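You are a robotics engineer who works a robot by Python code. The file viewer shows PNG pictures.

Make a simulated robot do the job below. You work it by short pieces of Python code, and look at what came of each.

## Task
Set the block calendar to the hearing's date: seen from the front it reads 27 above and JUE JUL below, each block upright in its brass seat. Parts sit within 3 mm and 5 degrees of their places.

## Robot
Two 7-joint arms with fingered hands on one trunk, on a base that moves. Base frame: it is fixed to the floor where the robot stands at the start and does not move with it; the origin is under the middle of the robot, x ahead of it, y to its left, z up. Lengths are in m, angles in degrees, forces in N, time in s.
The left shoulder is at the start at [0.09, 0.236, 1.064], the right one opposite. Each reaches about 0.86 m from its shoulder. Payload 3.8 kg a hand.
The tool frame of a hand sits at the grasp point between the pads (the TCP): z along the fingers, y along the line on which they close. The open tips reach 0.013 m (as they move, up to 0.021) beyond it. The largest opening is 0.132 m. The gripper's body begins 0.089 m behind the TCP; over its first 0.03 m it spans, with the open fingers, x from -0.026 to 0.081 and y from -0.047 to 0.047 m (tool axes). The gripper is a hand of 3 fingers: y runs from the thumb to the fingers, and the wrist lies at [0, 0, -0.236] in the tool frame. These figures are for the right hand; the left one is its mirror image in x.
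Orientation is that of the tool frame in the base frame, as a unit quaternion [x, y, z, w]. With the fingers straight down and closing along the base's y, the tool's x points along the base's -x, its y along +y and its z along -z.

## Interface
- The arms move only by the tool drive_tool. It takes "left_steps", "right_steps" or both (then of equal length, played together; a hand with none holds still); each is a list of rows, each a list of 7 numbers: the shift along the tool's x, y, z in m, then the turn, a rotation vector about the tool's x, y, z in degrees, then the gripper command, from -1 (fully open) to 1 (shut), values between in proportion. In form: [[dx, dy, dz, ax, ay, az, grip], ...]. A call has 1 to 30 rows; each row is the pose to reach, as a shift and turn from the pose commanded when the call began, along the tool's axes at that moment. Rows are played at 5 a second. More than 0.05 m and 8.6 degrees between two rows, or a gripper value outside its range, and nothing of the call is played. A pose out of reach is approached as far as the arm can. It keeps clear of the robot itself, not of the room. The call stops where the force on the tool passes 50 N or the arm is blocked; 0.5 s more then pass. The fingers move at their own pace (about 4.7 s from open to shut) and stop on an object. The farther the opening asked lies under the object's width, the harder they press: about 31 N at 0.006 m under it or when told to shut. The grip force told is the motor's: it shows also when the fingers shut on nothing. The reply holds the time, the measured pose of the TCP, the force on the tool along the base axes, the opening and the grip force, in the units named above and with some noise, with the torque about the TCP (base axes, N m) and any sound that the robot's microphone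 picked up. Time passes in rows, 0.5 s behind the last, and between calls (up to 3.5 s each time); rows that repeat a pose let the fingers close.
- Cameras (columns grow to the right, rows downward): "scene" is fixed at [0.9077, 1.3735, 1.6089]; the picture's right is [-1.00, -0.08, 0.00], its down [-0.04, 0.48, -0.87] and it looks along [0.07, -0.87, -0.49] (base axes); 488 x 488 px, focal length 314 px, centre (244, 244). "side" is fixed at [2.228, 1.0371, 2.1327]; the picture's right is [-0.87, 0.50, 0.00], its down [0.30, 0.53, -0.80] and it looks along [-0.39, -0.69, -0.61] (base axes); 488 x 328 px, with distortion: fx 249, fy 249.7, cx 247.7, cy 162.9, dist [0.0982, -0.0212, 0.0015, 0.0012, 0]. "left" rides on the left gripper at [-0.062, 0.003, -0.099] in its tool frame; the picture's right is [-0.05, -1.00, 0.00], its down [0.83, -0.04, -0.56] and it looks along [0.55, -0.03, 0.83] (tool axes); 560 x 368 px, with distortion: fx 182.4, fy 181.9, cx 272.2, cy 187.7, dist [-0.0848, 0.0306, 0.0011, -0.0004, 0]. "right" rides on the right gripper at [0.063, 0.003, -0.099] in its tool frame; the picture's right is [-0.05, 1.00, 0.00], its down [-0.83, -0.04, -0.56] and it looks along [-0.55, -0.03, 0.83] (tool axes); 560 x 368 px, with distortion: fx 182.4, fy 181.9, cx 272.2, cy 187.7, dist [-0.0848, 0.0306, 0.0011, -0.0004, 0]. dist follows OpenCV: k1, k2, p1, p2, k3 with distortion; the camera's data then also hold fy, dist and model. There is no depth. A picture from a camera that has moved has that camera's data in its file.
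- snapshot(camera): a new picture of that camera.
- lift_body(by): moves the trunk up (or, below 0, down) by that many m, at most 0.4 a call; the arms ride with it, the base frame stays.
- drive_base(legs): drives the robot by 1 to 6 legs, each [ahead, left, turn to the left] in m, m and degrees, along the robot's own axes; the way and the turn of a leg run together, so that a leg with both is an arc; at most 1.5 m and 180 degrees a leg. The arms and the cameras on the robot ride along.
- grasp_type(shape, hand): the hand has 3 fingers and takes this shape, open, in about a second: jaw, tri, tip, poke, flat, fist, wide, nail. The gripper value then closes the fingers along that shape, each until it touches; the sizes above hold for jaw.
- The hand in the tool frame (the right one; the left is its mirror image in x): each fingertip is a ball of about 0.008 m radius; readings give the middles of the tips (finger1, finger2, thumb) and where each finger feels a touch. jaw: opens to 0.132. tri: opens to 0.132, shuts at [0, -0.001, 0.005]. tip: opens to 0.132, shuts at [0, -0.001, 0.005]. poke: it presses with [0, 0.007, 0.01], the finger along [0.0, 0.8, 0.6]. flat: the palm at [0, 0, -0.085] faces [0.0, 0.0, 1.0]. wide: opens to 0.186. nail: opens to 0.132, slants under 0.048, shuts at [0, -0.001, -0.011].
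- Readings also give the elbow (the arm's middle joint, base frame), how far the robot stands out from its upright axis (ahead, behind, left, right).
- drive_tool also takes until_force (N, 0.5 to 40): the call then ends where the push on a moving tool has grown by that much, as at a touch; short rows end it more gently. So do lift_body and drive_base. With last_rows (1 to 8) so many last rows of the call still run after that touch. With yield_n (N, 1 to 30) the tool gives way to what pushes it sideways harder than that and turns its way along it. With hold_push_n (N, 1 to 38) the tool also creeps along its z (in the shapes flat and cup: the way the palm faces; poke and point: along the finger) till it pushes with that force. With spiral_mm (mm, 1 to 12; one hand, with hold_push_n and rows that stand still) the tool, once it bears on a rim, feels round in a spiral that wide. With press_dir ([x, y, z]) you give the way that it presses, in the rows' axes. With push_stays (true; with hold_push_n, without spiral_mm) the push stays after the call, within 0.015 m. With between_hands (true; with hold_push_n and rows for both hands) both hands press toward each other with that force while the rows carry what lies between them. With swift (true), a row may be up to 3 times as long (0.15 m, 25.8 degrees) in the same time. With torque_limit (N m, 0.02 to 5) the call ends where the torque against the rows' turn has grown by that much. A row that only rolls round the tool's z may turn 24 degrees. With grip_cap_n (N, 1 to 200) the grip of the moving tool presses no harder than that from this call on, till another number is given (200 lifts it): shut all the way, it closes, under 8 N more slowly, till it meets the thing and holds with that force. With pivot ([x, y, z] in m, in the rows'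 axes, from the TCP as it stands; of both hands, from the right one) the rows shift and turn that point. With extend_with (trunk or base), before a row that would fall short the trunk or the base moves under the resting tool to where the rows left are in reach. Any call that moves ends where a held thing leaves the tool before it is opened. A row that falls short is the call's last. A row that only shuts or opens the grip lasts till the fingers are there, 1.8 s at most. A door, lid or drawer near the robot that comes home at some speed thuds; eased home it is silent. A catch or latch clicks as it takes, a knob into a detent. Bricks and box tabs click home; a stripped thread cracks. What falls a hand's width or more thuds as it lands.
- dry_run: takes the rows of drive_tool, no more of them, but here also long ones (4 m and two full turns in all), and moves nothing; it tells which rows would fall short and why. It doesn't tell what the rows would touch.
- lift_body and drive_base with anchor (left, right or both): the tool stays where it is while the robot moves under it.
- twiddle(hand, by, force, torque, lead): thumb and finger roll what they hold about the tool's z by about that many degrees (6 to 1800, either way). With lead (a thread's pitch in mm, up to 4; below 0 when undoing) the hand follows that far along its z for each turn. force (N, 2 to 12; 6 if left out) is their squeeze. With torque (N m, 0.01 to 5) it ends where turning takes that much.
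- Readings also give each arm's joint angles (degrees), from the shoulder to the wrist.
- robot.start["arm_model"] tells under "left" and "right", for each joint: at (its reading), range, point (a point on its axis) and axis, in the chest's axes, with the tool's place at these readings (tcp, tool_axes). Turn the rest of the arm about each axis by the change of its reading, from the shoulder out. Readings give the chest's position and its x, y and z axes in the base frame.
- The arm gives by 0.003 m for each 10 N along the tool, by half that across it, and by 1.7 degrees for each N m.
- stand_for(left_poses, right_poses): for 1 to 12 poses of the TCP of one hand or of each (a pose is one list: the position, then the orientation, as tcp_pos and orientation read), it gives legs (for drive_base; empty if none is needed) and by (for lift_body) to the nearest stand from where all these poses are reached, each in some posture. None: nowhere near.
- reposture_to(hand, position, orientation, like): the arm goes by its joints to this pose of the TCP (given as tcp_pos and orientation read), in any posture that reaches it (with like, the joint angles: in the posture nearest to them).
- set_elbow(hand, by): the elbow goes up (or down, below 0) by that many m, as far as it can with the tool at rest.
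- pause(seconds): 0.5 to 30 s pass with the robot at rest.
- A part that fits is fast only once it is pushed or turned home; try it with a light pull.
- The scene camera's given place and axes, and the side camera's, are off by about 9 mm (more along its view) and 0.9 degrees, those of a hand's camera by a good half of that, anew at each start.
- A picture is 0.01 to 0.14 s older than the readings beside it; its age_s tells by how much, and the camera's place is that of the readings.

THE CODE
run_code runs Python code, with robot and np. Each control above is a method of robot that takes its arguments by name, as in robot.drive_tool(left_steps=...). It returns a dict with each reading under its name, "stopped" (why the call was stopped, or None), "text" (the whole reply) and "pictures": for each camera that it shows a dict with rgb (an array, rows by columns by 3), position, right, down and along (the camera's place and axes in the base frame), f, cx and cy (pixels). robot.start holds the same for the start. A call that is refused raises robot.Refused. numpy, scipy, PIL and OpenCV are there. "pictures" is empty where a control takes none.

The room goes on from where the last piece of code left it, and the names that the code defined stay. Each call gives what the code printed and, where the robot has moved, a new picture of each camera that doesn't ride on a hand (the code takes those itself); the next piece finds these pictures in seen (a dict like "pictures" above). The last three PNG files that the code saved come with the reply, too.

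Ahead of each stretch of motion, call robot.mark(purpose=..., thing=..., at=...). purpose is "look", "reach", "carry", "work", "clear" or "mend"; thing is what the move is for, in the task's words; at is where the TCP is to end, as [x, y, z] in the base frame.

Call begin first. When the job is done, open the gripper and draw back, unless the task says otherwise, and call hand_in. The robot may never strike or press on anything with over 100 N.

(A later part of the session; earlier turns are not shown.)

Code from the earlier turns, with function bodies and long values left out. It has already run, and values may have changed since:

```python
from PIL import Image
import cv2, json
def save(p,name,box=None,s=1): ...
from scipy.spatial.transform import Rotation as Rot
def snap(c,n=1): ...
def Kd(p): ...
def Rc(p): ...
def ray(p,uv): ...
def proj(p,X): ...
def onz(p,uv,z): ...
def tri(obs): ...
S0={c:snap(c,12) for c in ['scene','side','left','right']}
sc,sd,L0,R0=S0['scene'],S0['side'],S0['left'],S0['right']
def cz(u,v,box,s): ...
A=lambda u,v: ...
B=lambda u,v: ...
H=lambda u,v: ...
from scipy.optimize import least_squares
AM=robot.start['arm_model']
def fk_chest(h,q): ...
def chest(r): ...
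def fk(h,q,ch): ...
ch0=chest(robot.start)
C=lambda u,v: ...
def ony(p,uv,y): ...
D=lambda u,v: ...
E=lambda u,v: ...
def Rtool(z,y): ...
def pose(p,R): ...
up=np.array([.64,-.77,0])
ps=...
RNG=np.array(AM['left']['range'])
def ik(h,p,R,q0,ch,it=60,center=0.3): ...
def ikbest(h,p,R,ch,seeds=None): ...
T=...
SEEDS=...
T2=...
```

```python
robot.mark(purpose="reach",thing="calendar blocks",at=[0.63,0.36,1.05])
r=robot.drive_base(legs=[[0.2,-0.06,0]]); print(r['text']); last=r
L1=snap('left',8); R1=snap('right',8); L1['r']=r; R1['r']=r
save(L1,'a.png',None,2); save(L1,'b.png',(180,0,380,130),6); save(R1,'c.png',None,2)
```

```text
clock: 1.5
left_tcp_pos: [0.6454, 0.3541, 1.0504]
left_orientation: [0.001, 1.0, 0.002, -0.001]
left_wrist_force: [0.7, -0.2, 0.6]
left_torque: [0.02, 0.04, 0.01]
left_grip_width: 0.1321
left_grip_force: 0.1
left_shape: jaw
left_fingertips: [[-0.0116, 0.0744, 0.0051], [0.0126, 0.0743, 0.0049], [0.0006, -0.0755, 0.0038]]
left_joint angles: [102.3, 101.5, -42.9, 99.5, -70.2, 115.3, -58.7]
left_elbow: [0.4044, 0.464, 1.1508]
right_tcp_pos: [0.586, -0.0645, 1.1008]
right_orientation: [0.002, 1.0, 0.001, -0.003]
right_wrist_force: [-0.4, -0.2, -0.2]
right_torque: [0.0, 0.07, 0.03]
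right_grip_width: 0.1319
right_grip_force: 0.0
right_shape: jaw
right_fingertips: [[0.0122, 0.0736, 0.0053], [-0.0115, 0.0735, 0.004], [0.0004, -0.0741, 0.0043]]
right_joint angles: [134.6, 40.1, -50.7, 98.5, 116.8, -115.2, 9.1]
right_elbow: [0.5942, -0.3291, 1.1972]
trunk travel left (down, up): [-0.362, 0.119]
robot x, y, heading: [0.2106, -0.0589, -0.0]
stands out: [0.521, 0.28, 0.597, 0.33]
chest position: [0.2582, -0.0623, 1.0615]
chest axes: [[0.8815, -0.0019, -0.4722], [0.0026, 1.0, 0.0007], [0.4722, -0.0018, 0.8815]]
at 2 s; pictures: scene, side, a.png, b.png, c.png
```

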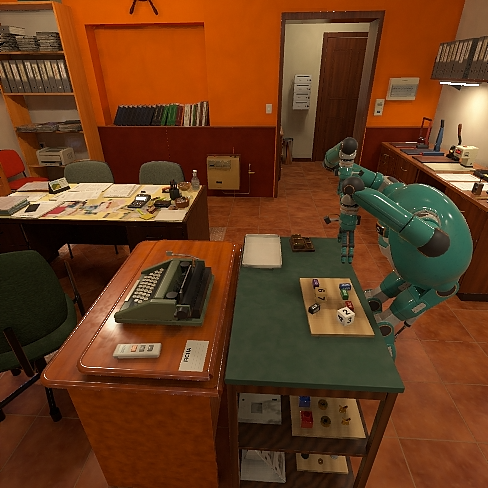

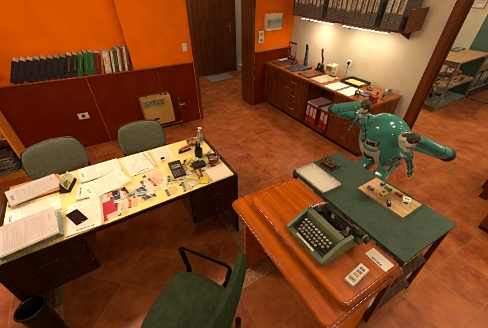

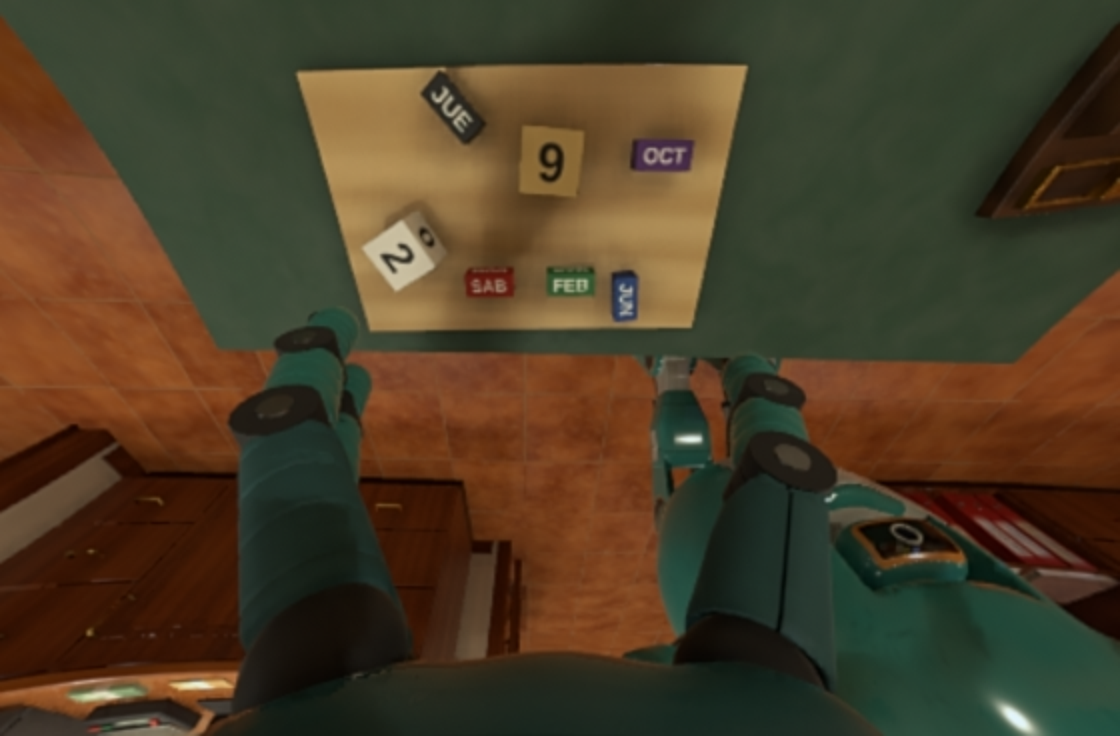

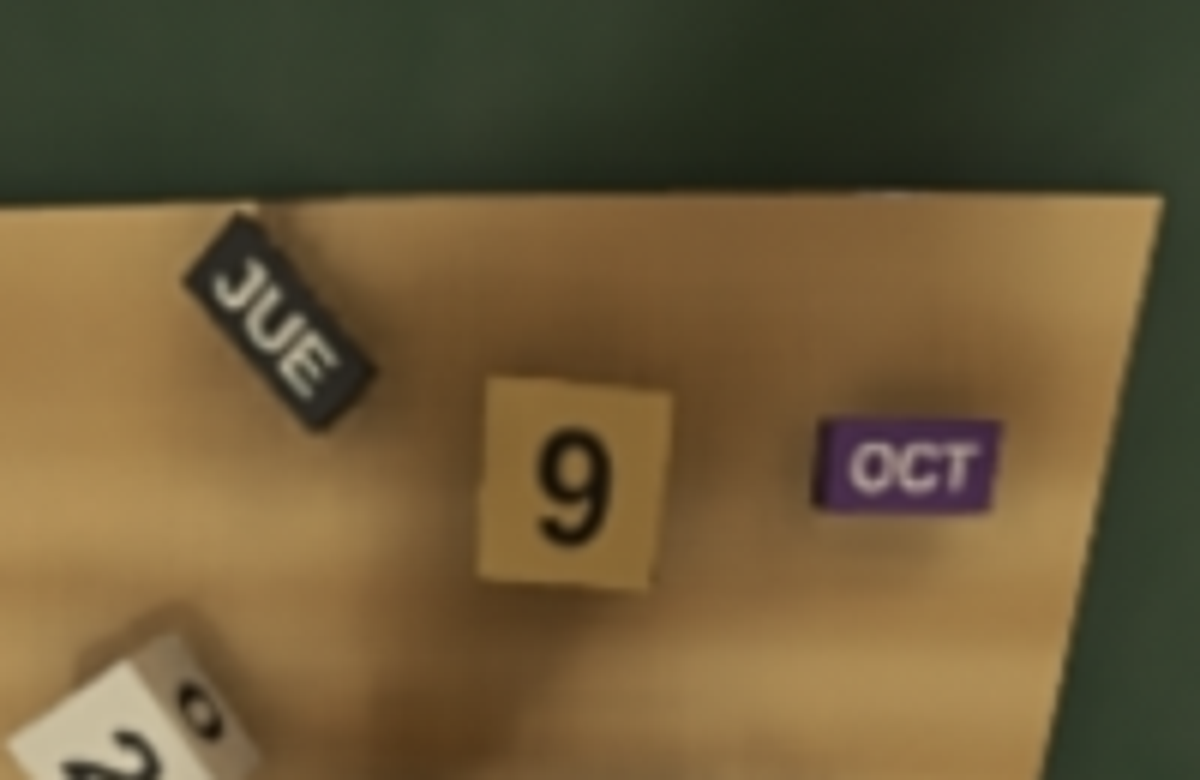

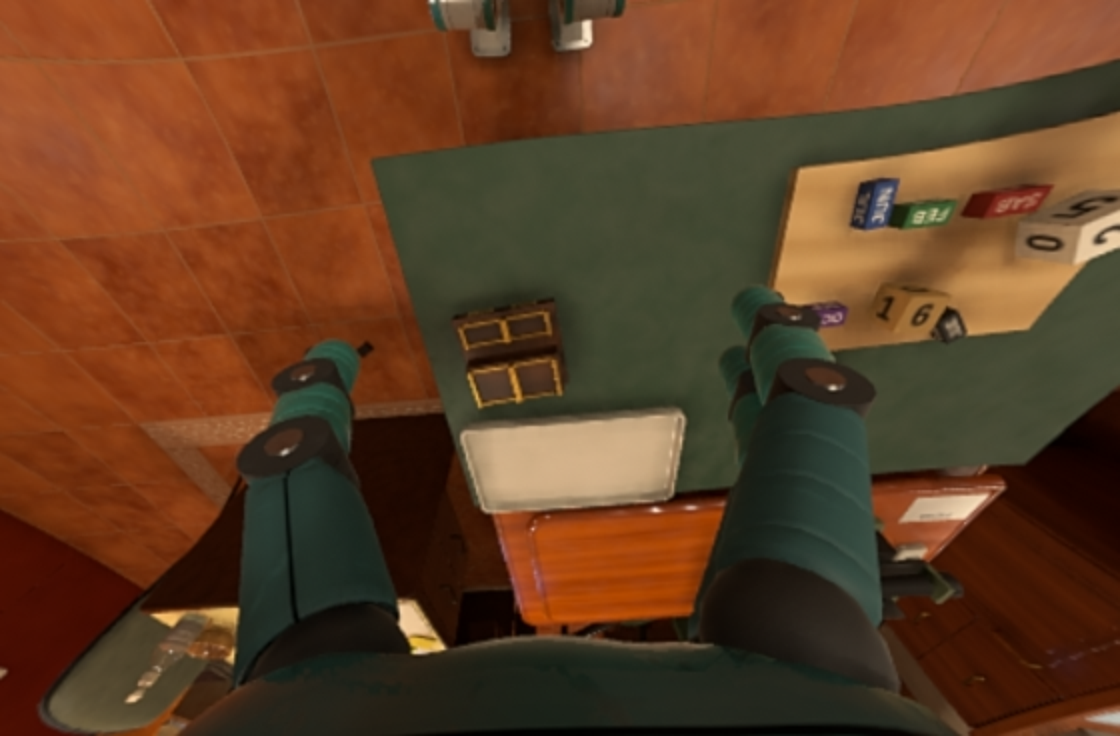

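```python
def vview(p,X,upv,half,size=800,name=None):
    # virtual pinhole view centred on world point X
    o=np.array(p['position']); z=np.array(X)-o; d=np.linalg.norm(z); z/=d
    y=-np.array(upv,float); y-=z*(y@z); y/=np.linalg.norm(y); x=np.cross(y,z)
    g=(np.arange(size)+.5)/size*2-1; U,V=np.meshgrid(g,g)
    W=np.array(X)+half*(U[...,None]*x+V[...,None]*y)
    return sample(p,W)
def projn(p,W):
    Xc=(W-np.array(p['position']))@Rc(p).T
    K,d=Kd(p); x=Xc[...,0]/Xc[...,2]; y=Xc[...,1]/Xc[...,2]; r2=x*x+y*y
    k=1+d[0]*r2+d[1]*r2*r2+d[4]*r2**3
    xd=x*k+2*d[2]*x*y+d[3]*(r2+2*x*x); yd=y*k+d[2]*(r2+2*y*y)+2*d[3]*x*y
    return np.stack([K[0,0]*xd+K[0,2],K[1,1]*yd+K[1,2]],-1)
def sample(p,W):
    uv=projn(p,W).astype(np.float32)
    return np.clip(cv2.remap(np.array(p['rgb'],np.float32),uv[...,0],uv[...,1],cv2.INTER_CUBIC),0,255)
def plane(p,c0,ex,ey,w,h,res):
    U,V=np.meshgrid((np.arange(int(w/res))+.5)*res-w/2,(np.arange(int(h/res))+.5)*res-h/2)
    return sample(p,np.array(c0)+U[...,None]*np.array(ex)+V[...,None]*np.array(ey))
im=Image.fromarray(R1['rgb'].astype(np.uint8)).crop((415,80,465,125)).resize((900,810),Image.LANCZOS).rotate(-100,Image.BICUBIC); im.save('a.png')
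save(L1,'b.png',(170,95,330,170),7)
save(R1,'c.png',(220,140,295,210),13)
```

```text
at 2 s; pictures: a.png, b.png, c.png
```

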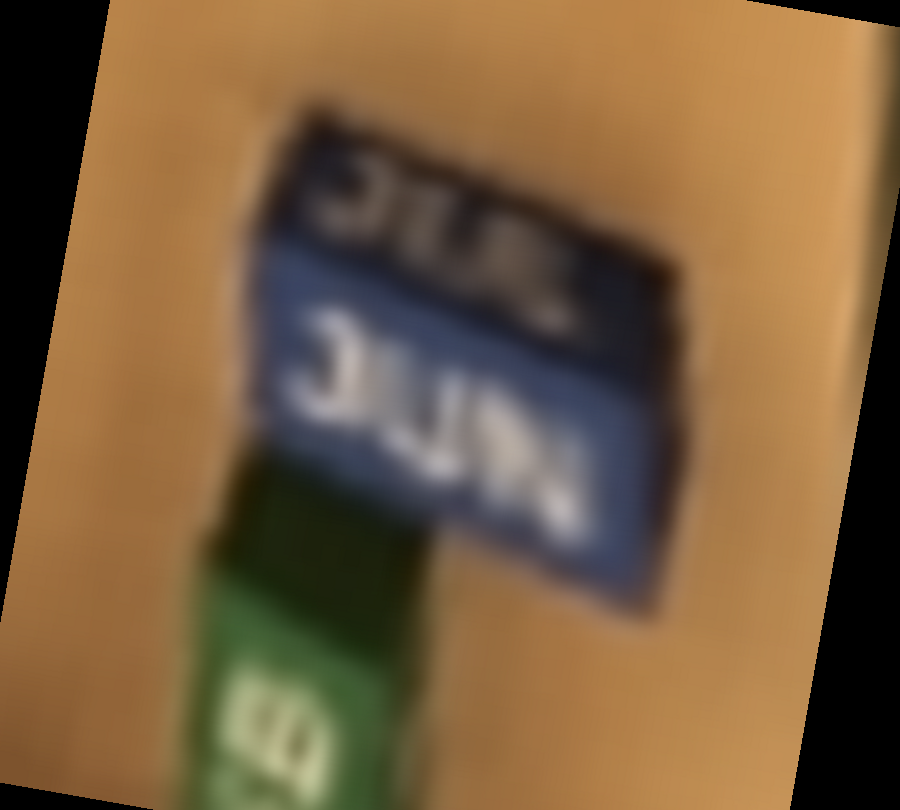

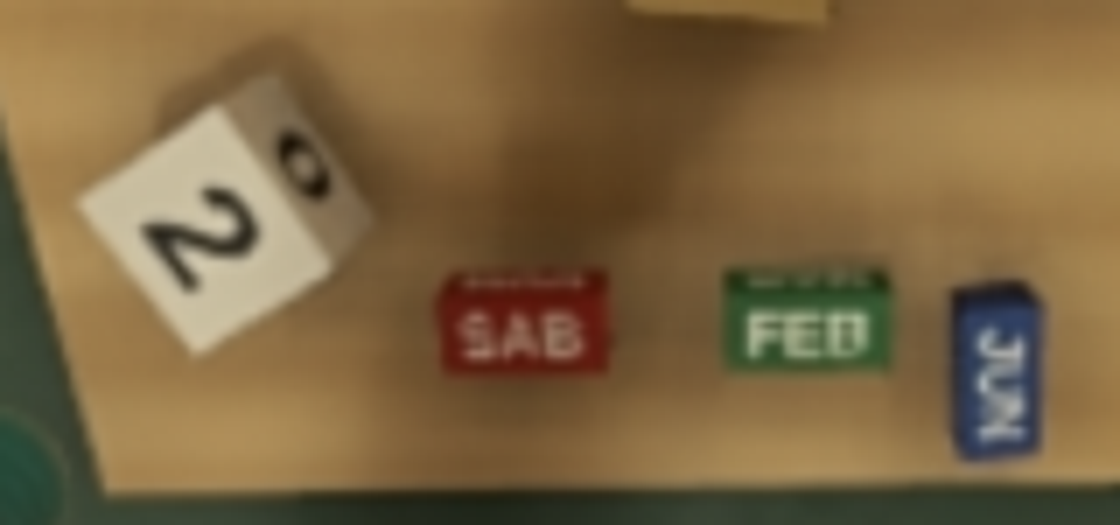

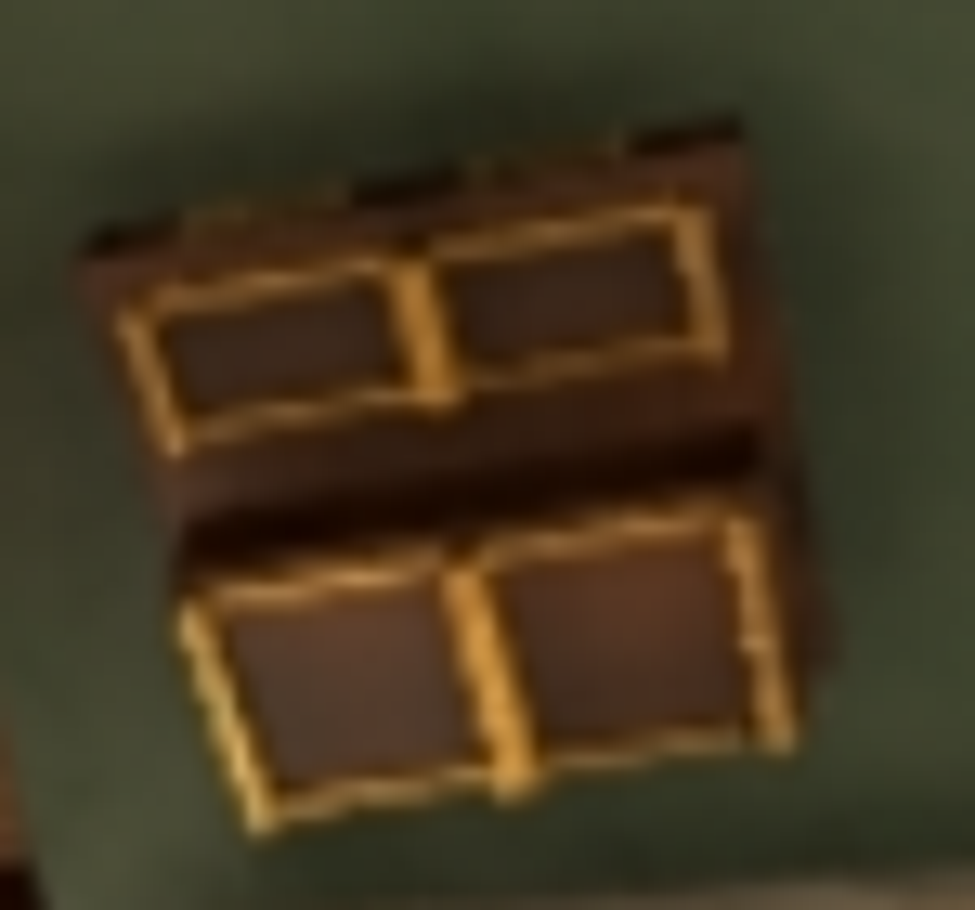

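```python
pp=[robot.snapshot(camera='left') for i in range(5)]
print(pp[0].keys())
for q in pp: print(q['pictures']['left']['position'],q['pictures']['left']['along'],q['pictures']['left']['right'])
def tcp(r,h): return np.array(r[h+'_tcp_pos']),Rot.from_quat(r[h+'_orientation']).as_matrix()
for p,r,h in [(L0,robot.start,'left'),(L1,last,'left'),(R0,robot.start,'right'),(R1,last,'right')]:
    t,R=tcp(r,h); print(h,R.T@(p['position']-t),(Rc(p)@R).ravel())
    f=fk(h,r[h+'_joint angles'],chest(r)); print('  fk',f[0]-t)
ex=[0,-1,0];ey=[-1,0,0]
save(plane(L1,[.65,.36,.82],ex,ey,.4,.28,.0003),'a.png')
save(plane(R1,[.65,.36,.82],ex,ey,.4,.28,.0003),'b.png')
save(np.hstack([plane(R1,[.73,-.11,.808],ex,ey,.18,.18,.0003),plane(L1,[.73,-.11,.808],ex,ey,.18,.18,.0003)])*1.3//1.3,'c.png')
```

```text
dict_keys(['stopped', 'text', 'taken', 'pictures'])
[0.7072 0.3565 1.1497] [-0.5588 -0.0264 -0.8289] [ 0.0493 -0.9988 -0.0014]
[0.7072 0.3565 1.1497] [-0.5588 -0.0264 -0.8289] [ 0.0493 -0.9988 -0.0014]
[0.7072 0.3565 1.1497] [-0.5588 -0.0264 -0.8289] [ 0.0493 -0.9988 -0.0014]
[0.7072 0.3565 1.1497] [-0.5588 -0.0264 -0.8289] [ 0.0493 -0.9988 -0.0014]
[0.7072 0.3565 1.1497] [-0.5588 -0.0264 -0.8289] [ 0.0493 -0.9988 -0.0014]
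left [-0.0628  0.0027 -0.0982] [-0.0527 -0.9986 -0.0003  0.83   -0.0436 -0.5561  0.5552 -0.0295  0.8312]
  fk [ 0.0008 -0.0012 -0.0004]
left [-0.0616  0.0029 -0.0994] [-0.0513 -0.9987 -0.0027  0.8289 -0.041  -0.5579  0.5571 -0.0308  0.8299]
  fk [ 0.0002 -0.0004  0.0004]
right [ 0.0626  0.0034 -0.0982] [-0.0521  0.9986 -0.0004 -0.8308 -0.0436 -0.5549 -0.5541 -0.0285  0.8319]
  fk [ 0.0011 -0.0007  0.    ]
right [ 0.063   0.0032 -0.0983] [-0.0515  0.9987 -0.0003 -0.8296 -0.043  -0.5568 -0.556  -0.0285  0.8306]
  fk [ 0.0004  0.0008 -0.0013]
at 2 s; pictures: a.png, b.png, c.png
```

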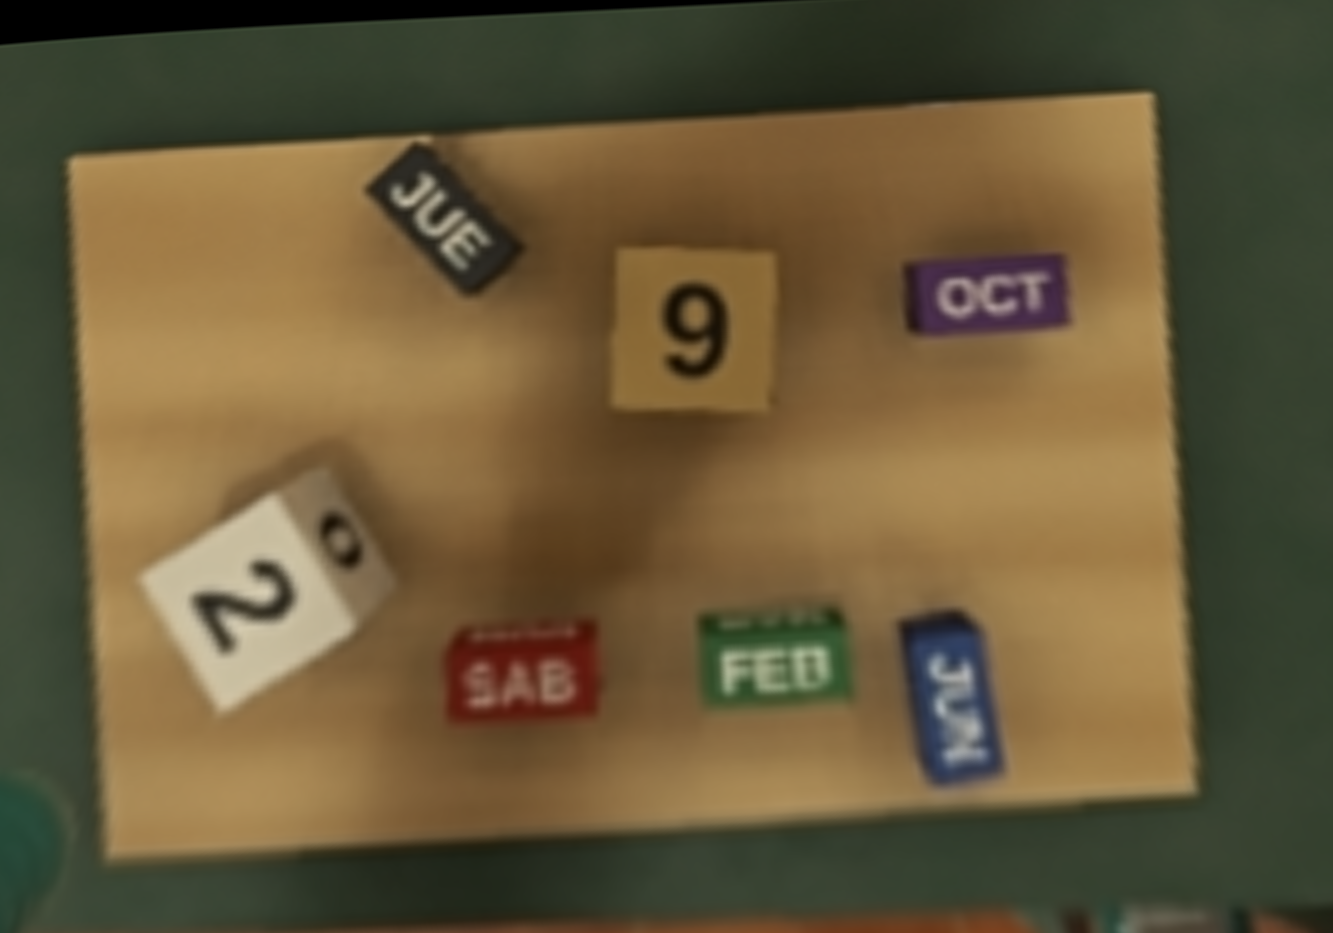

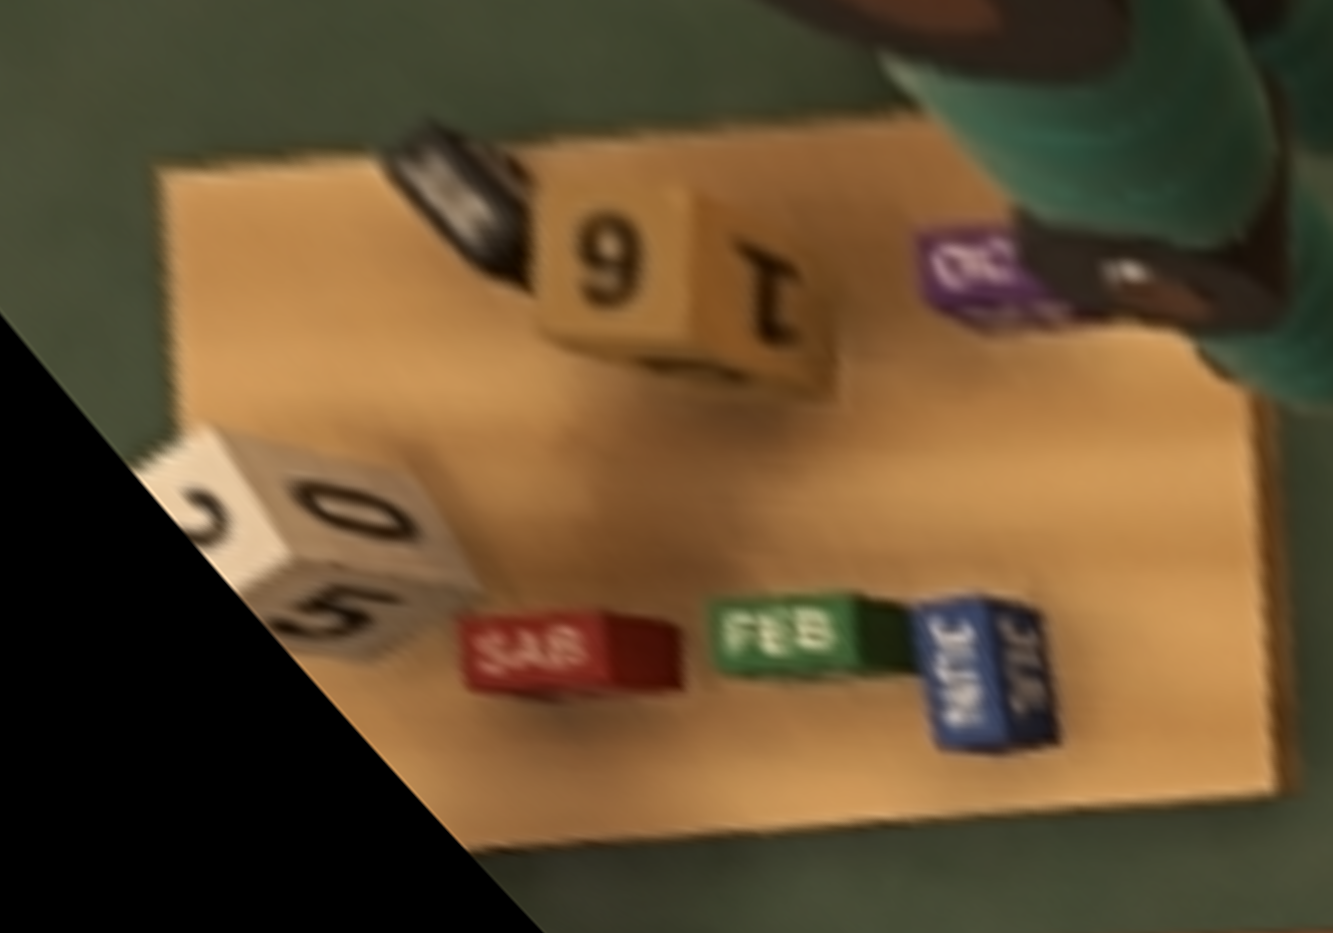

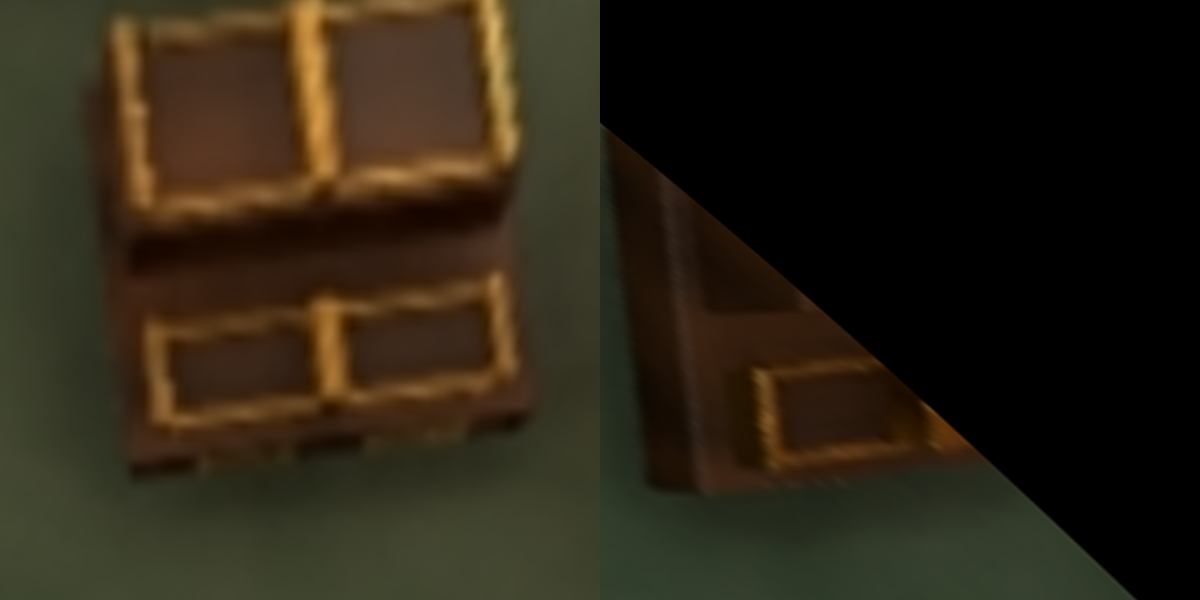

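```python
IM={'sc':(sc,'scene'),'sd':(sd,'side'),'L0':(L0,'left'),'R0':(R0,'right'),'L1':(L1,'left'),'R1':(R1,'right')}
PAR={};SIG={};PR0={}
def par(n,v,s):
    PAR[n]=np.array(v,float).ravel(); PR0[n]=PAR[n].copy(); SIG[n]=np.broadcast_to(np.array(s,float),PAR[n].shape).copy()
for cn in ['scene','side']: par('cam_'+cn,np.zeros(6),[.008,.008,.015,.012,.012,.012])
for cn in ['left','right']: par('cam_'+cn,np.zeros(6),[.004,.004,.006,.007,.007,.007])
def corr(k,P=None):
    P=P or PAR; p,cn=IM[k]; e=P['cam_'+cn]+(P['im_'+k] if 'im_'+k in P else 0); R=Rc(p)
    U,_,Vt=np.linalg.svd(R); R=U@Vt
    q=dict(p); q['position']=np.array(p['position'])+R.T@e[:3]; R2=cv2.Rodrigues(e[3:])[0]@R
    q['right'],q['down'],q['along']=R2; return q
for k in ['L0','R0','L1','R1']: par('im_'+k,np.zeros(6),[.0004]*3+[.0015]*3)
def Rz(a): a=np.radians(a); return np.array([[np.cos(a),-np.sin(a),0],[np.sin(a),np.cos(a),0],[0,0,1]])
par('zb',[.797],.02); par('board',[.647,.366,3.4,.22,.343],[.05,.05,5,.05,.05])
par('cube',[.045],.003); par('bar',[.045,.022],.003)
for n,v in dict(black=[.724,.426,-46],blue=[.577,.272,-82],green=[.589,.327,3],red=[.585,.403,3],yellow=[.69,.352,-1],white=[.615,.477,-58]).items(): par(n,v,[.05,.05,20])
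par('cal',[.705,-.115,7.5],[.05,.05,10]); par('calz',[.812,.84],.02); par('cald',[.052,.028,.052,.06],.01)
def mp(P,n,l):
    l=np.array(l,float)
    if n=='board': b=P[n]; return np.r_[b[:2],P['zb'][0]]+Rz(b[2])@(l*[b[3]/2,b[4]/2,0])
    if n=='calf': d=P['cald']; return np.r_[P['cal'][:2],P['calz'][0]]+Rz(P['cal'][2])@(l*[d[1]/2,d[0],0])
    if n=='calr': d=P['cald']; return np.r_[P['cal'][:2],P['calz'][1]]+Rz(P['cal'][2])@(l*[d[2]/2,d[0],0]+[d[3],0,0])
    if n.startswith('pt'): return P[n]
    dim=np.repeat(P['cube'],3) if n.startswith(('yellow','white')) else P['bar'][[1,0,1]]
    b=P[n]; return np.r_[b[:2],P['zb'][0]+dim[2]/2]+Rz(b[2])@(l*dim/2)
OBS=[]
def pl(k,c0,w,h,res,u,v): return projn(IM[k][0],np.array(c0)+(u*res-w/2)*np.array(ex)+(v*res-h/2)*np.array(ey))
FL,FR,NR,NL=(1,1,1),(1,-1,1),(-1,-1,1),(-1,1,1)
def ob(k,n,l,uv,s=.5): OBS.append((k,n,l,np.array(uv,float),s))
def obl(k,f,n,d,s=.5):
    for l,uv in d.items(): ob(k,n,l,f(*uv),s)
f=lambda u,v: pl('L1',[.65,.36,.82],.4,.28,.0003,u,v)
obl('L1',f,'board',{FL:(68,156),FR:(1155,92),NR:(1198,793),NL:(105,861)})
obl('L1',f,'black',{FL:(419,141),NL:(365,188),NR:(470,299),FR:(525,246)})
obl('L1',f,'yellow',{FL:(616,247),FR:(779,251),NR:(773,412),NL:(611,410)})
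obl('L1',f,'white',{NL:(138,579),FL:(277,495),FR:(357,631),NR:(219,717),(1,1,-1):(329,469),(1,-1,-1):(398,580)})
obl('L1',f,'blue',{NL:(912,639),FL:(983,630),FR:(1005,776),NR:(930,787)},.8)
obl('L1',f,'green',{FL:(700,640),FR:(849,630),NR:(854,700),NL:(704,710)},.8)
obl('L1',f,'red',{FL:(445,652),FR:(595,645),NR:(599,714),NL:(448,722)},.8)
f=lambda u,v: pl('R1',[.65,.36,.82],.4,.28,.0003,u,v)
obl('R1',f,'board',{FL:(157,170),NR:(1278,791)})
obl('R1',f,'yellow',{FL:(535,180),FR:(692,183),NR:(690,343),NL:(533,338),(-1,-1,-1):(835,395)},.8)
obl('R1',f,'white',{FL:(213,424),FR:(293,555),(1,-1,-1):(482,583)},.7)
obl('R1',f,'red',{FL:(458,618),FR:(603,611),NR:(610,684),NL:(463,691)},.7)
obl('R1',f,'green',{FL:(708,602),FR:(853,593),NR:(860,668),NL:(714,676)},.7)
obl('R1',f,'blue',{NL:(913,603),FL:(983,594),FR:(1008,742),NR:(937,751),(1,-1,-1):(1061,742)},.7)
obl('sc',A,'board',{NR:(712,108),NL:(1040,835),FR:(60,102),FL:(215,828)})
obl('sc',A,'white',{FL:(551,522),FR:(668,476),NR:(784,568),NL:(668,615)})
obl('sc',A,'yellow',{FR:(262,222),NR:(408,222),NL:(422,314),FL:(270,314)})
obl('sd',B,'board',{NR:(320,108),NL:(1008,517),FR:(42,265),FL:(720,715)})
obl('L0',H,'board',{NR:(843,84),NL:(400,85)},.7)
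obl('R0',lambda u,v: cz(u,v,(330,150),7),'board',{NR:(137,193),NL:(1059,98),FR:(82,605),FL:(808,523)})
obl('R0',lambda u,v: cz(u,v,(330,150),7),'white',{FL:(815,443),FR:(803,367),NR:(932,317),NL:(938,396)})
f=lambda u,v: pl('R1',[.73,-.11,.808],.18,.18,.0003,u,v)
obl('R1',f,'calf',{FL:(155,328),NL:(165,422),NR:(511,377),FR:(497,282),(1,0,1):(325,305),(-1,0,1):(334,402)},.7)
obl('R1',f,'calr',{FL:(122,28),NL:(146,212),NR:(509,166),(-1,0,1):(325,188)},.7)
obl('L1',lambda u,v: pl('L1',[.73,-.11,.808],.18,.18,.0003,u,v),'calf',{FL:(162,373),NL:(171,462)},.8)
obl('R0',C,'calf',{NR:(222,312),FR:(265,388),FL:(682,338),NL:(652,245)},1)
obl('R0',C,'calr',{NR:(272,522),FR:(342,658),FL:(742,608),NL:(695,470)},1)
save(S0['scene'],'a.png',(225,215,405,395),1)
EDG=[]
def solve(free=None,verbose=True):
    keys=free or list(PAR); x0=np.concatenate([PAR[k] for k in keys]); sg=np.concatenate([SIG[k] for k in keys]); pr=np.concatenate([PR0[k] for k in keys])
    def un(x):
        P=dict(PAR);i=0
        for k in keys: n=len(PAR[k]);P[k]=x[i:i+n];i+=n
        return P
    def res(x):
        P=un(x); cs={k:corr(k,P) for k in IM}
        o=[(projn(cs[k],mp(P,n,l))-uv)/s for k,n,l,uv,s in OBS]
        o+=[e(P,cs) for e in EDG]
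        return np.concatenate(o+[(x-pr)/sg])
    s_=least_squares(res,x0,x_scale=sg,loss='soft_l1',f_scale=2,max_nfev=30); PAR.update(un(s_.x))
    sdv=un(np.sqrt(np.diag(np.linalg.inv(s_.jac.T@s_.jac))))
    if verbose:
        print('rms',np.sqrt(np.mean(s_.fun**2)))
        for k in keys:
            if not k.startswith('im_'): print(k,PAR[k],'+-',sdv[k])
solve()
```

```text
rms 0.43717470620395754
cam_scene [ 0.0024 -0.0006 -0.0057 -0.0058  0.0095 -0.0039] +- [0.0065 0.0063 0.0078 0.0047 0.0049 0.0062]
cam_side [ 0.003  -0.001   0.0098 -0.0005 -0.0043  0.0011] +- [0.0077 0.0076 0.0129 0.0051 0.0044 0.0071]
cam_left [ 0.0004 -0.0033 -0.0014 -0.0019 -0.0052 -0.002 ] +- [0.0029 0.0034 0.0035 0.0048 0.0038 0.0035]
cam_right [ 0.0003 -0.0009 -0.0035 -0.0034 -0.0028 -0.0084] +- [0.003  0.0033 0.0038 0.0036 0.0031 0.0033]
zb [0.8052] +- [0.0037]
board [0.6499 0.3681 3.5093 0.2198 0.3413] +- [0.0034 0.003  0.1943 0.0009 0.0015]
cube [0.0438] +- [0.0003]
bar [0.044  0.0215] +- [0.0005 0.0004]
black [  0.7288   0.4229 -46.0247] +- [0.0034 0.003  0.8788]
blue [  0.5853   0.2725 -81.7909] +- [0.0034 0.0029 1.1319]
green [0.5966 0.3254 3.2426] +- [0.0034 0.0029 1.1405]
red [0.5922 0.4005 2.6726] +- [0.0034 0.003  1.0223]
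yellow [ 0.6973  0.3501 -1.4096] +- [0.0033 0.0029 0.6042]
white [  0.6225   0.4714 -58.6058] +- [0.0034 0.0031 0.5806]
cal [ 0.7067 -0.1162  7.0853] +- [0.0036 0.0033 0.6421]
calz [0.8149 0.8377] +- [0.004  0.0048]
cald [0.0511 0.0275 0.0519 0.0609] +- [0.0007 0.0009 0.0021 0.0024]
at 2 s; pictures: a.png
```

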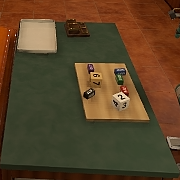

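```python
t0,Rt0=tcp(robot.start,'left')
CAMT={}
for h,ps in [('left',[(L0,robot.start),(L1,last)]),('right',[(R0,robot.start),(R1,last)])]:
    CAMT[h]=[(tcp(r,h)[1].T@(p['position']-tcp(r,h)[0]),Rc(p)@tcp(r,h)[1]) for p,r in ps]
def mount(h):
    t=np.mean([a for a,b in CAMT[h]],0); U,_,Vt=np.linalg.svd(np.mean([b for a,b in CAMT[h]],0)); return t,U@Vt
def toolcam(p,h,P=None):
    P=P or PAR; t,R=mount(h); e=P['cam_'+h]; q=dict(p); q['position']=t+R.T@e[:3]; q['right'],q['down'],q['along']=cv2.Rodrigues(e[3:])[0]@R; return q
def truetcp(p,h):
    t,R=mount(h); U,_,Vt=np.linalg.svd(Rc(p)); Rt=(U@Vt).T@R; return np.array(p['position'])-Rt@t,Rt
tc=toolcam(L1,'left')
def onx(p,uv,x):
    v=ray(p,uv); o=np.array(p['position']); return o+v*(x-o[0])/v[0]
for uv,x in [((790,460),-.012),((773,389),-.010),((750,372),0),((750,640),-.005),((275,410),-.024),((307,340),-.022),((335,328),-.012)]:
    print(uv,onx(tc,H(*uv),x))
print(projn(tc,np.array(last['left_fingertips']))*2+1)
save(plane(tc,[-.005,0,-.03],[0,-1,0],[0,0,-1],.2,.12,.0002),'a.png')
```

```text
(790, 460) [-0.012  -0.0531 -0.046 ]
(773, 389) [-0.01   -0.0663 -0.0163]
(750, 372) [ 0.     -0.0755  0.0087]
(750, 640) [-0.005  -0.0319 -0.077 ]
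(275, 410) [-0.024   0.0477 -0.0497]
(307, 340) [-0.022   0.0583 -0.0206]
(335, 328) [-0.012   0.0665  0.0056]
[[310.6159 329.0381]
 [330.599  390.2949]
 [755.9372 381.1013]]
at 2 s; pictures: a.png
```

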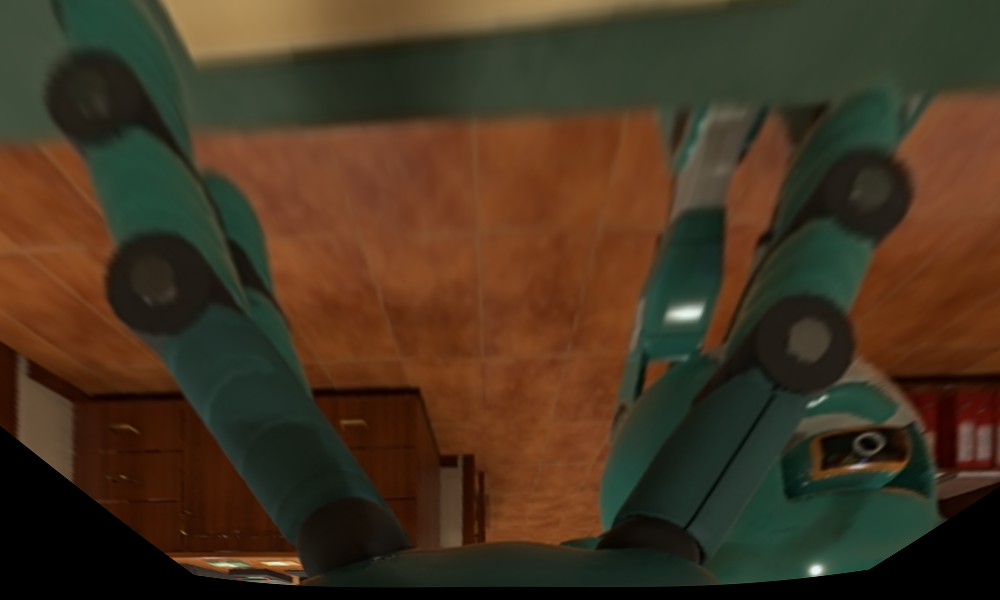

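```python
from scipy.interpolate import PchipInterpolator
from scipy.spatial.transform import Slerp
from scipy.ndimage import gaussian_filter1d
GR={'left':-1.,'right':-1.}
def gv(w): return float(np.clip(1-2*w/0.132,-1,1))
def now(h): return truetcp(robot.snapshot(camera=h)['pictures'][h],h)
def path(start,wps,v=0.04,w=7.5,n=None,blend=0.08):
    ps=[np.array(start[0])]+[np.array(a[0],float) for a in wps]; Rs=[start[1]]+[a[1] for a in wps]
    rr=Rot.from_matrix(np.array(Rs))
    d=[max(np.linalg.norm(ps[i+1]-ps[i])/(wps[i][2] if len(wps[i])>2 else v),np.degrees((rr[i].inv()*rr[i+1]).magnitude())/w,1e-3) for i in range(len(wps))]
    s=np.r_[0,np.cumsum(d)]; N=400; t=np.linspace(0,s[-1],N)
    P_=np.array([np.interp(t,s,[p[k] for p in ps]) for k in range(3)]).T; Q=Slerp(s,rr)(np.clip(t,0,s[-1])).as_quat()
    for i in range(1,N):
        if Q[i]@Q[i-1]<0: Q[i]*=-1
    X=np.c_[P_,Q]
    if len(wps)>1:
        sg=min(blend*N,0.35*min(d)/s[-1]*N)
        Xp=np.vstack([2*X[0]-X[:0:-1],X,2*X[-1]-X[-2::-1]]); X=gaussian_filter1d(Xp,sg,axis=0)[N-1:2*N-1]
    n=n or int(np.ceil(s[-1]+1.5))
    vel=np.ones(n); 
    if n>=3: vel[0]=.5; vel[-1]=.35
    if n>=6: vel[-2]=.75
    u=np.cumsum(vel)/vel.sum()*(N-1)
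    Y=np.array([np.interp(u,np.arange(N),X[:,k]) for k in range(7)]).T
    return [(y[:3],Rot.from_quat(y[3:]).as_matrix()) for y in Y]
def rows(start,pth,g):
    p0,R0_=start; g=np.broadcast_to(g,len(pth))
    return [list(map(float,np.r_[R0_.T@(p-p0),Rot.from_matrix(R0_.T@R).as_rotvec(degrees=True),gi])) for (p,R),gi in zip(pth,g)]
def brief(r,h='left'):
    print('stopped',r['stopped'],'t',r['clock']); 
    for k in ['tcp_pos','wrist_force','grip_width','grip_force','fingertips','joint angles','elbow']: print(' ',k,r.get(h+'_'+k))
    known=('clock','left_','right_','trunk','robot x','stands','chest')
    for l in r['text'].split('\n'):
        if not l.startswith(known) or 'touch' in l or 'mean' in l or 'feel' in l: print(' *',l)
def go(wps,g=None,h='left',dry=False,v=0.04,w=7.5,n=None,hold=0,**kw):
    global last
    st=now(h); pth=path(st,wps,v,w,n); pth+= [pth[-1]]*hold
    if g is None: g=GR[h]
    if callable(g): g=g(len(pth))
    rw=rows(st,pth,g)
    if dry: print(len(rw),robot.dry_run(**{h+'_steps':rw})['text']); return
    last=robot.drive_tool(**{h+'_steps':rw},**kw); GR[h]=rw[-1][6]; brief(last,h); return last
def Rlean(yaw,lean):
    # closing axis = Rz(yaw)*y ; camera side = Rz(yaw)*x ; lean>0: wrist toward the camera side
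    a=np.radians(lean); return Rz(yaw)@Rtool([-np.sin(a),0,-np.cos(a)],[0,1,0])
def follow(h,pth,q,ch=None):
    ch=ch or chest(last); mm=99
    for p,R in pth:
        q,e,m,el=ik(h,p,R,q,ch,14); mm=min(mm,m if e<1e-3 else -e*1000)
    return q,mm,el
robot.mark(purpose="reach",thing="JUL block",at=[0.59,0.24,0.875])
last=robot.grasp_type(shape='tip',hand='left'); brief(last)
Rb=Rlean(-82,30); pb=np.array([.585,.2725,.82])-Rb[:,2]*0.07
go([(pb,Rb)],gv(.06),dry=True)
Rr=Rtool([0,.866,-.5],[0,.5,.866]); pr=[.72,-.30,.875]
go([([.66,-.24,1.0],Rtool([0,.5,-.866],[0,1,0])),(pr,Rr)],h='right',dry=True)
print(follow('left',path(now('left'),[(pb,Rb)]),last['left_joint angles']))
print(follow('right',path(now('right'),[(pr,Rr)]),last['right_joint angles']))
L2=snap('left',4); save(L2,'a.png',None,2); print(L2['position'],L2['along'],L2['right'])
```

```text
stopped None t 2.4
  tcp_pos [0.6432, 0.3542, 1.0511]
  wrist_force [0.1, 1.2, 0.2]
  grip_width 0.1321
  grip_force 0.0
  fingertips [[-0.0116, 0.0744, 0.0051], [0.0126, 0.0743, 0.0049], [0.0006, -0.0755, 0.0038]]
  joint angles [102.3, 101.6, -42.9, 99.5, -70.2, 115.1, -58.7]
  elbow [0.4008, 0.4689, 1.1516]
14 every row is in reach
left fingertips at the last pose, as now bent (base frame): [[0.662, 0.239, 0.87], [0.66, 0.26, 0.882], [0.514, 0.228, 0.877]]
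11 every row is in reach
right fingertips at the last pose, as now bent (base frame): [[0.706, -0.259, 0.935], [0.73, -0.259, 0.935], [0.718, -0.334, 0.806]]
(array([ 134.7525,   77.6021, -105.3825,  131.5616,  -82.417 ,   99.4047,  -94.757 ]), np.float64(0.7161496529725468), array([0.5148, 0.3876, 1.1847]))
(array([ 64.1933,  84.3732, -40.3223,  91.1899, 146.1703, -67.208 , -84.141 ]), np.float64(8.99891982417114), array([ 0.4359, -0.5912,  1.0285]))
[0.7055 0.3575 1.1508] [-0.5549 -0.0281 -0.8314] [ 0.0493 -0.9988  0.0008]
at 2 s; pictures: scene, side, a.png
```

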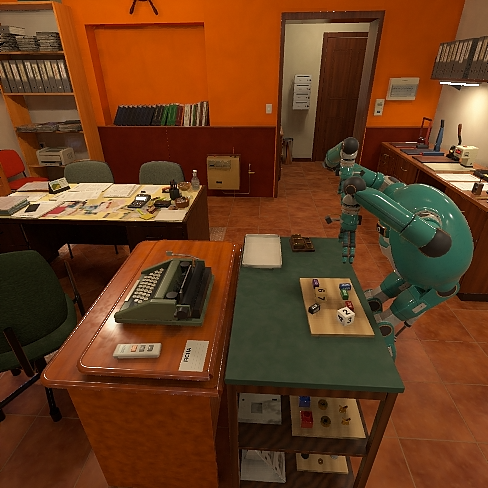

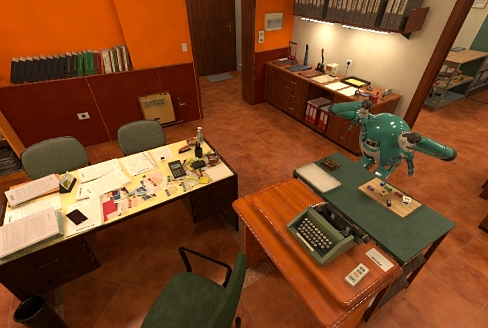

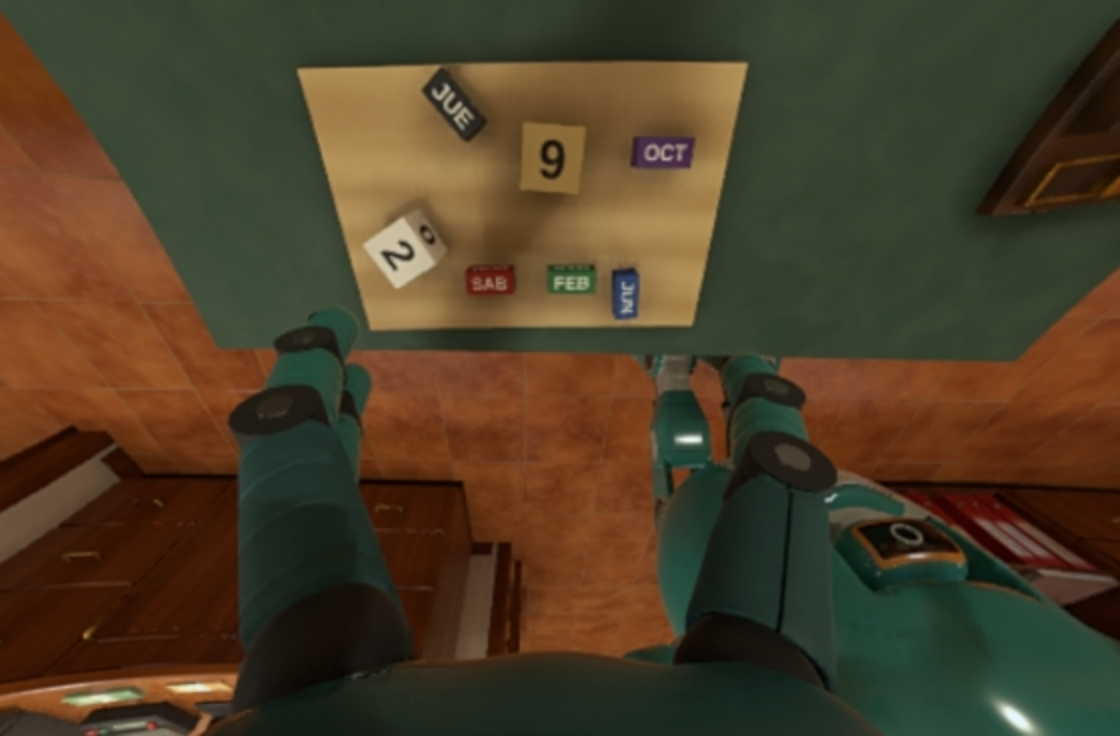

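```python
sl,sr=now('left'),now('right')
pl_=path(sl,[(pb,Rb)],n=14); pr_=path(sr,[([.66,-.24,1.0],Rtool([0,.5,-.866],[0,1,0])),(pr,Rr)],n=14)
last=robot.drive_tool(left_steps=rows(sl,pl_,gv(.058)),right_steps=rows(sr,pr_,-1)); GR['left']=gv(.058)
brief(last); brief(last,'right')
L3=snap('left',4);R3=snap('right',4); L3['r']=last;R3['r']=last
for h,p in [('left',L3),('right',R3)]:
    t,R=tcp(last,h); CAMT[h].append((R.T@(p['position']-t),Rc(p)@R)); print(CAMT[h][-1][0],CAMT[h][-1][1].ravel())
print(pb,now('left')[0])
save(L3,'a.png',None,2);save(R3,'b.png',None,2)
```

```text
stopped None t 5.7
  tcp_pos [0.5898, 0.2366, 0.8816]
  wrist_force [-0.2, -0.1, 0.6]
  grip_width 0.0576
  grip_force 0.0
  fingertips [[-0.0115, 0.0373, 0.0049], [0.0123, 0.0362, 0.0047], [-0.0002, -0.0387, 0.0042]]
  joint angles [111.8, 77.9, -77.2, 131.7, -84.8, 112.9, -93.2]
  elbow [0.5194, 0.4035, 1.1186]
 * left joints allow a turn about the tool's z of: [80.0, -260.0]
 * right joints allow a turn about the tool's z of: [270.0, -110.0]
stopped None t 5.7
  tcp_pos [0.7188, -0.2998, 0.8758]
  wrist_force [0.8, -0.3, 0.0]
  grip_width 0.1319
  grip_force 0.0
  fingertips [[0.0122, 0.0736, 0.0053], [-0.0115, 0.0735, 0.004], [0.0004, -0.0741, 0.0043]]
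  joint angles [53.8, 75.8, -20.3, 91.0, 133.6, -74.2, -75.4]
  elbow [0.4295, -0.5832, 0.9754]
 * left joints allow a turn about the tool's z of: [80.0, -260.0]
 * right joints allow a turn about the tool's z of: [270.0, -110.0]
[-0.0614  0.0022 -0.0997] [-0.0536 -0.9985 -0.0019  0.8314 -0.0436 -0.554   0.5531 -0.0312  0.8325]
[ 0.0633  0.0031 -0.0997] [-0.0519  0.9987 -0.0015 -0.8312 -0.044  -0.5543 -0.5535 -0.0275  0.8323]
[0.5899 0.2378 0.8806] [0.5893 0.2365 0.8822]
at 6 s; pictures: scene, side, a.png, b.png
```

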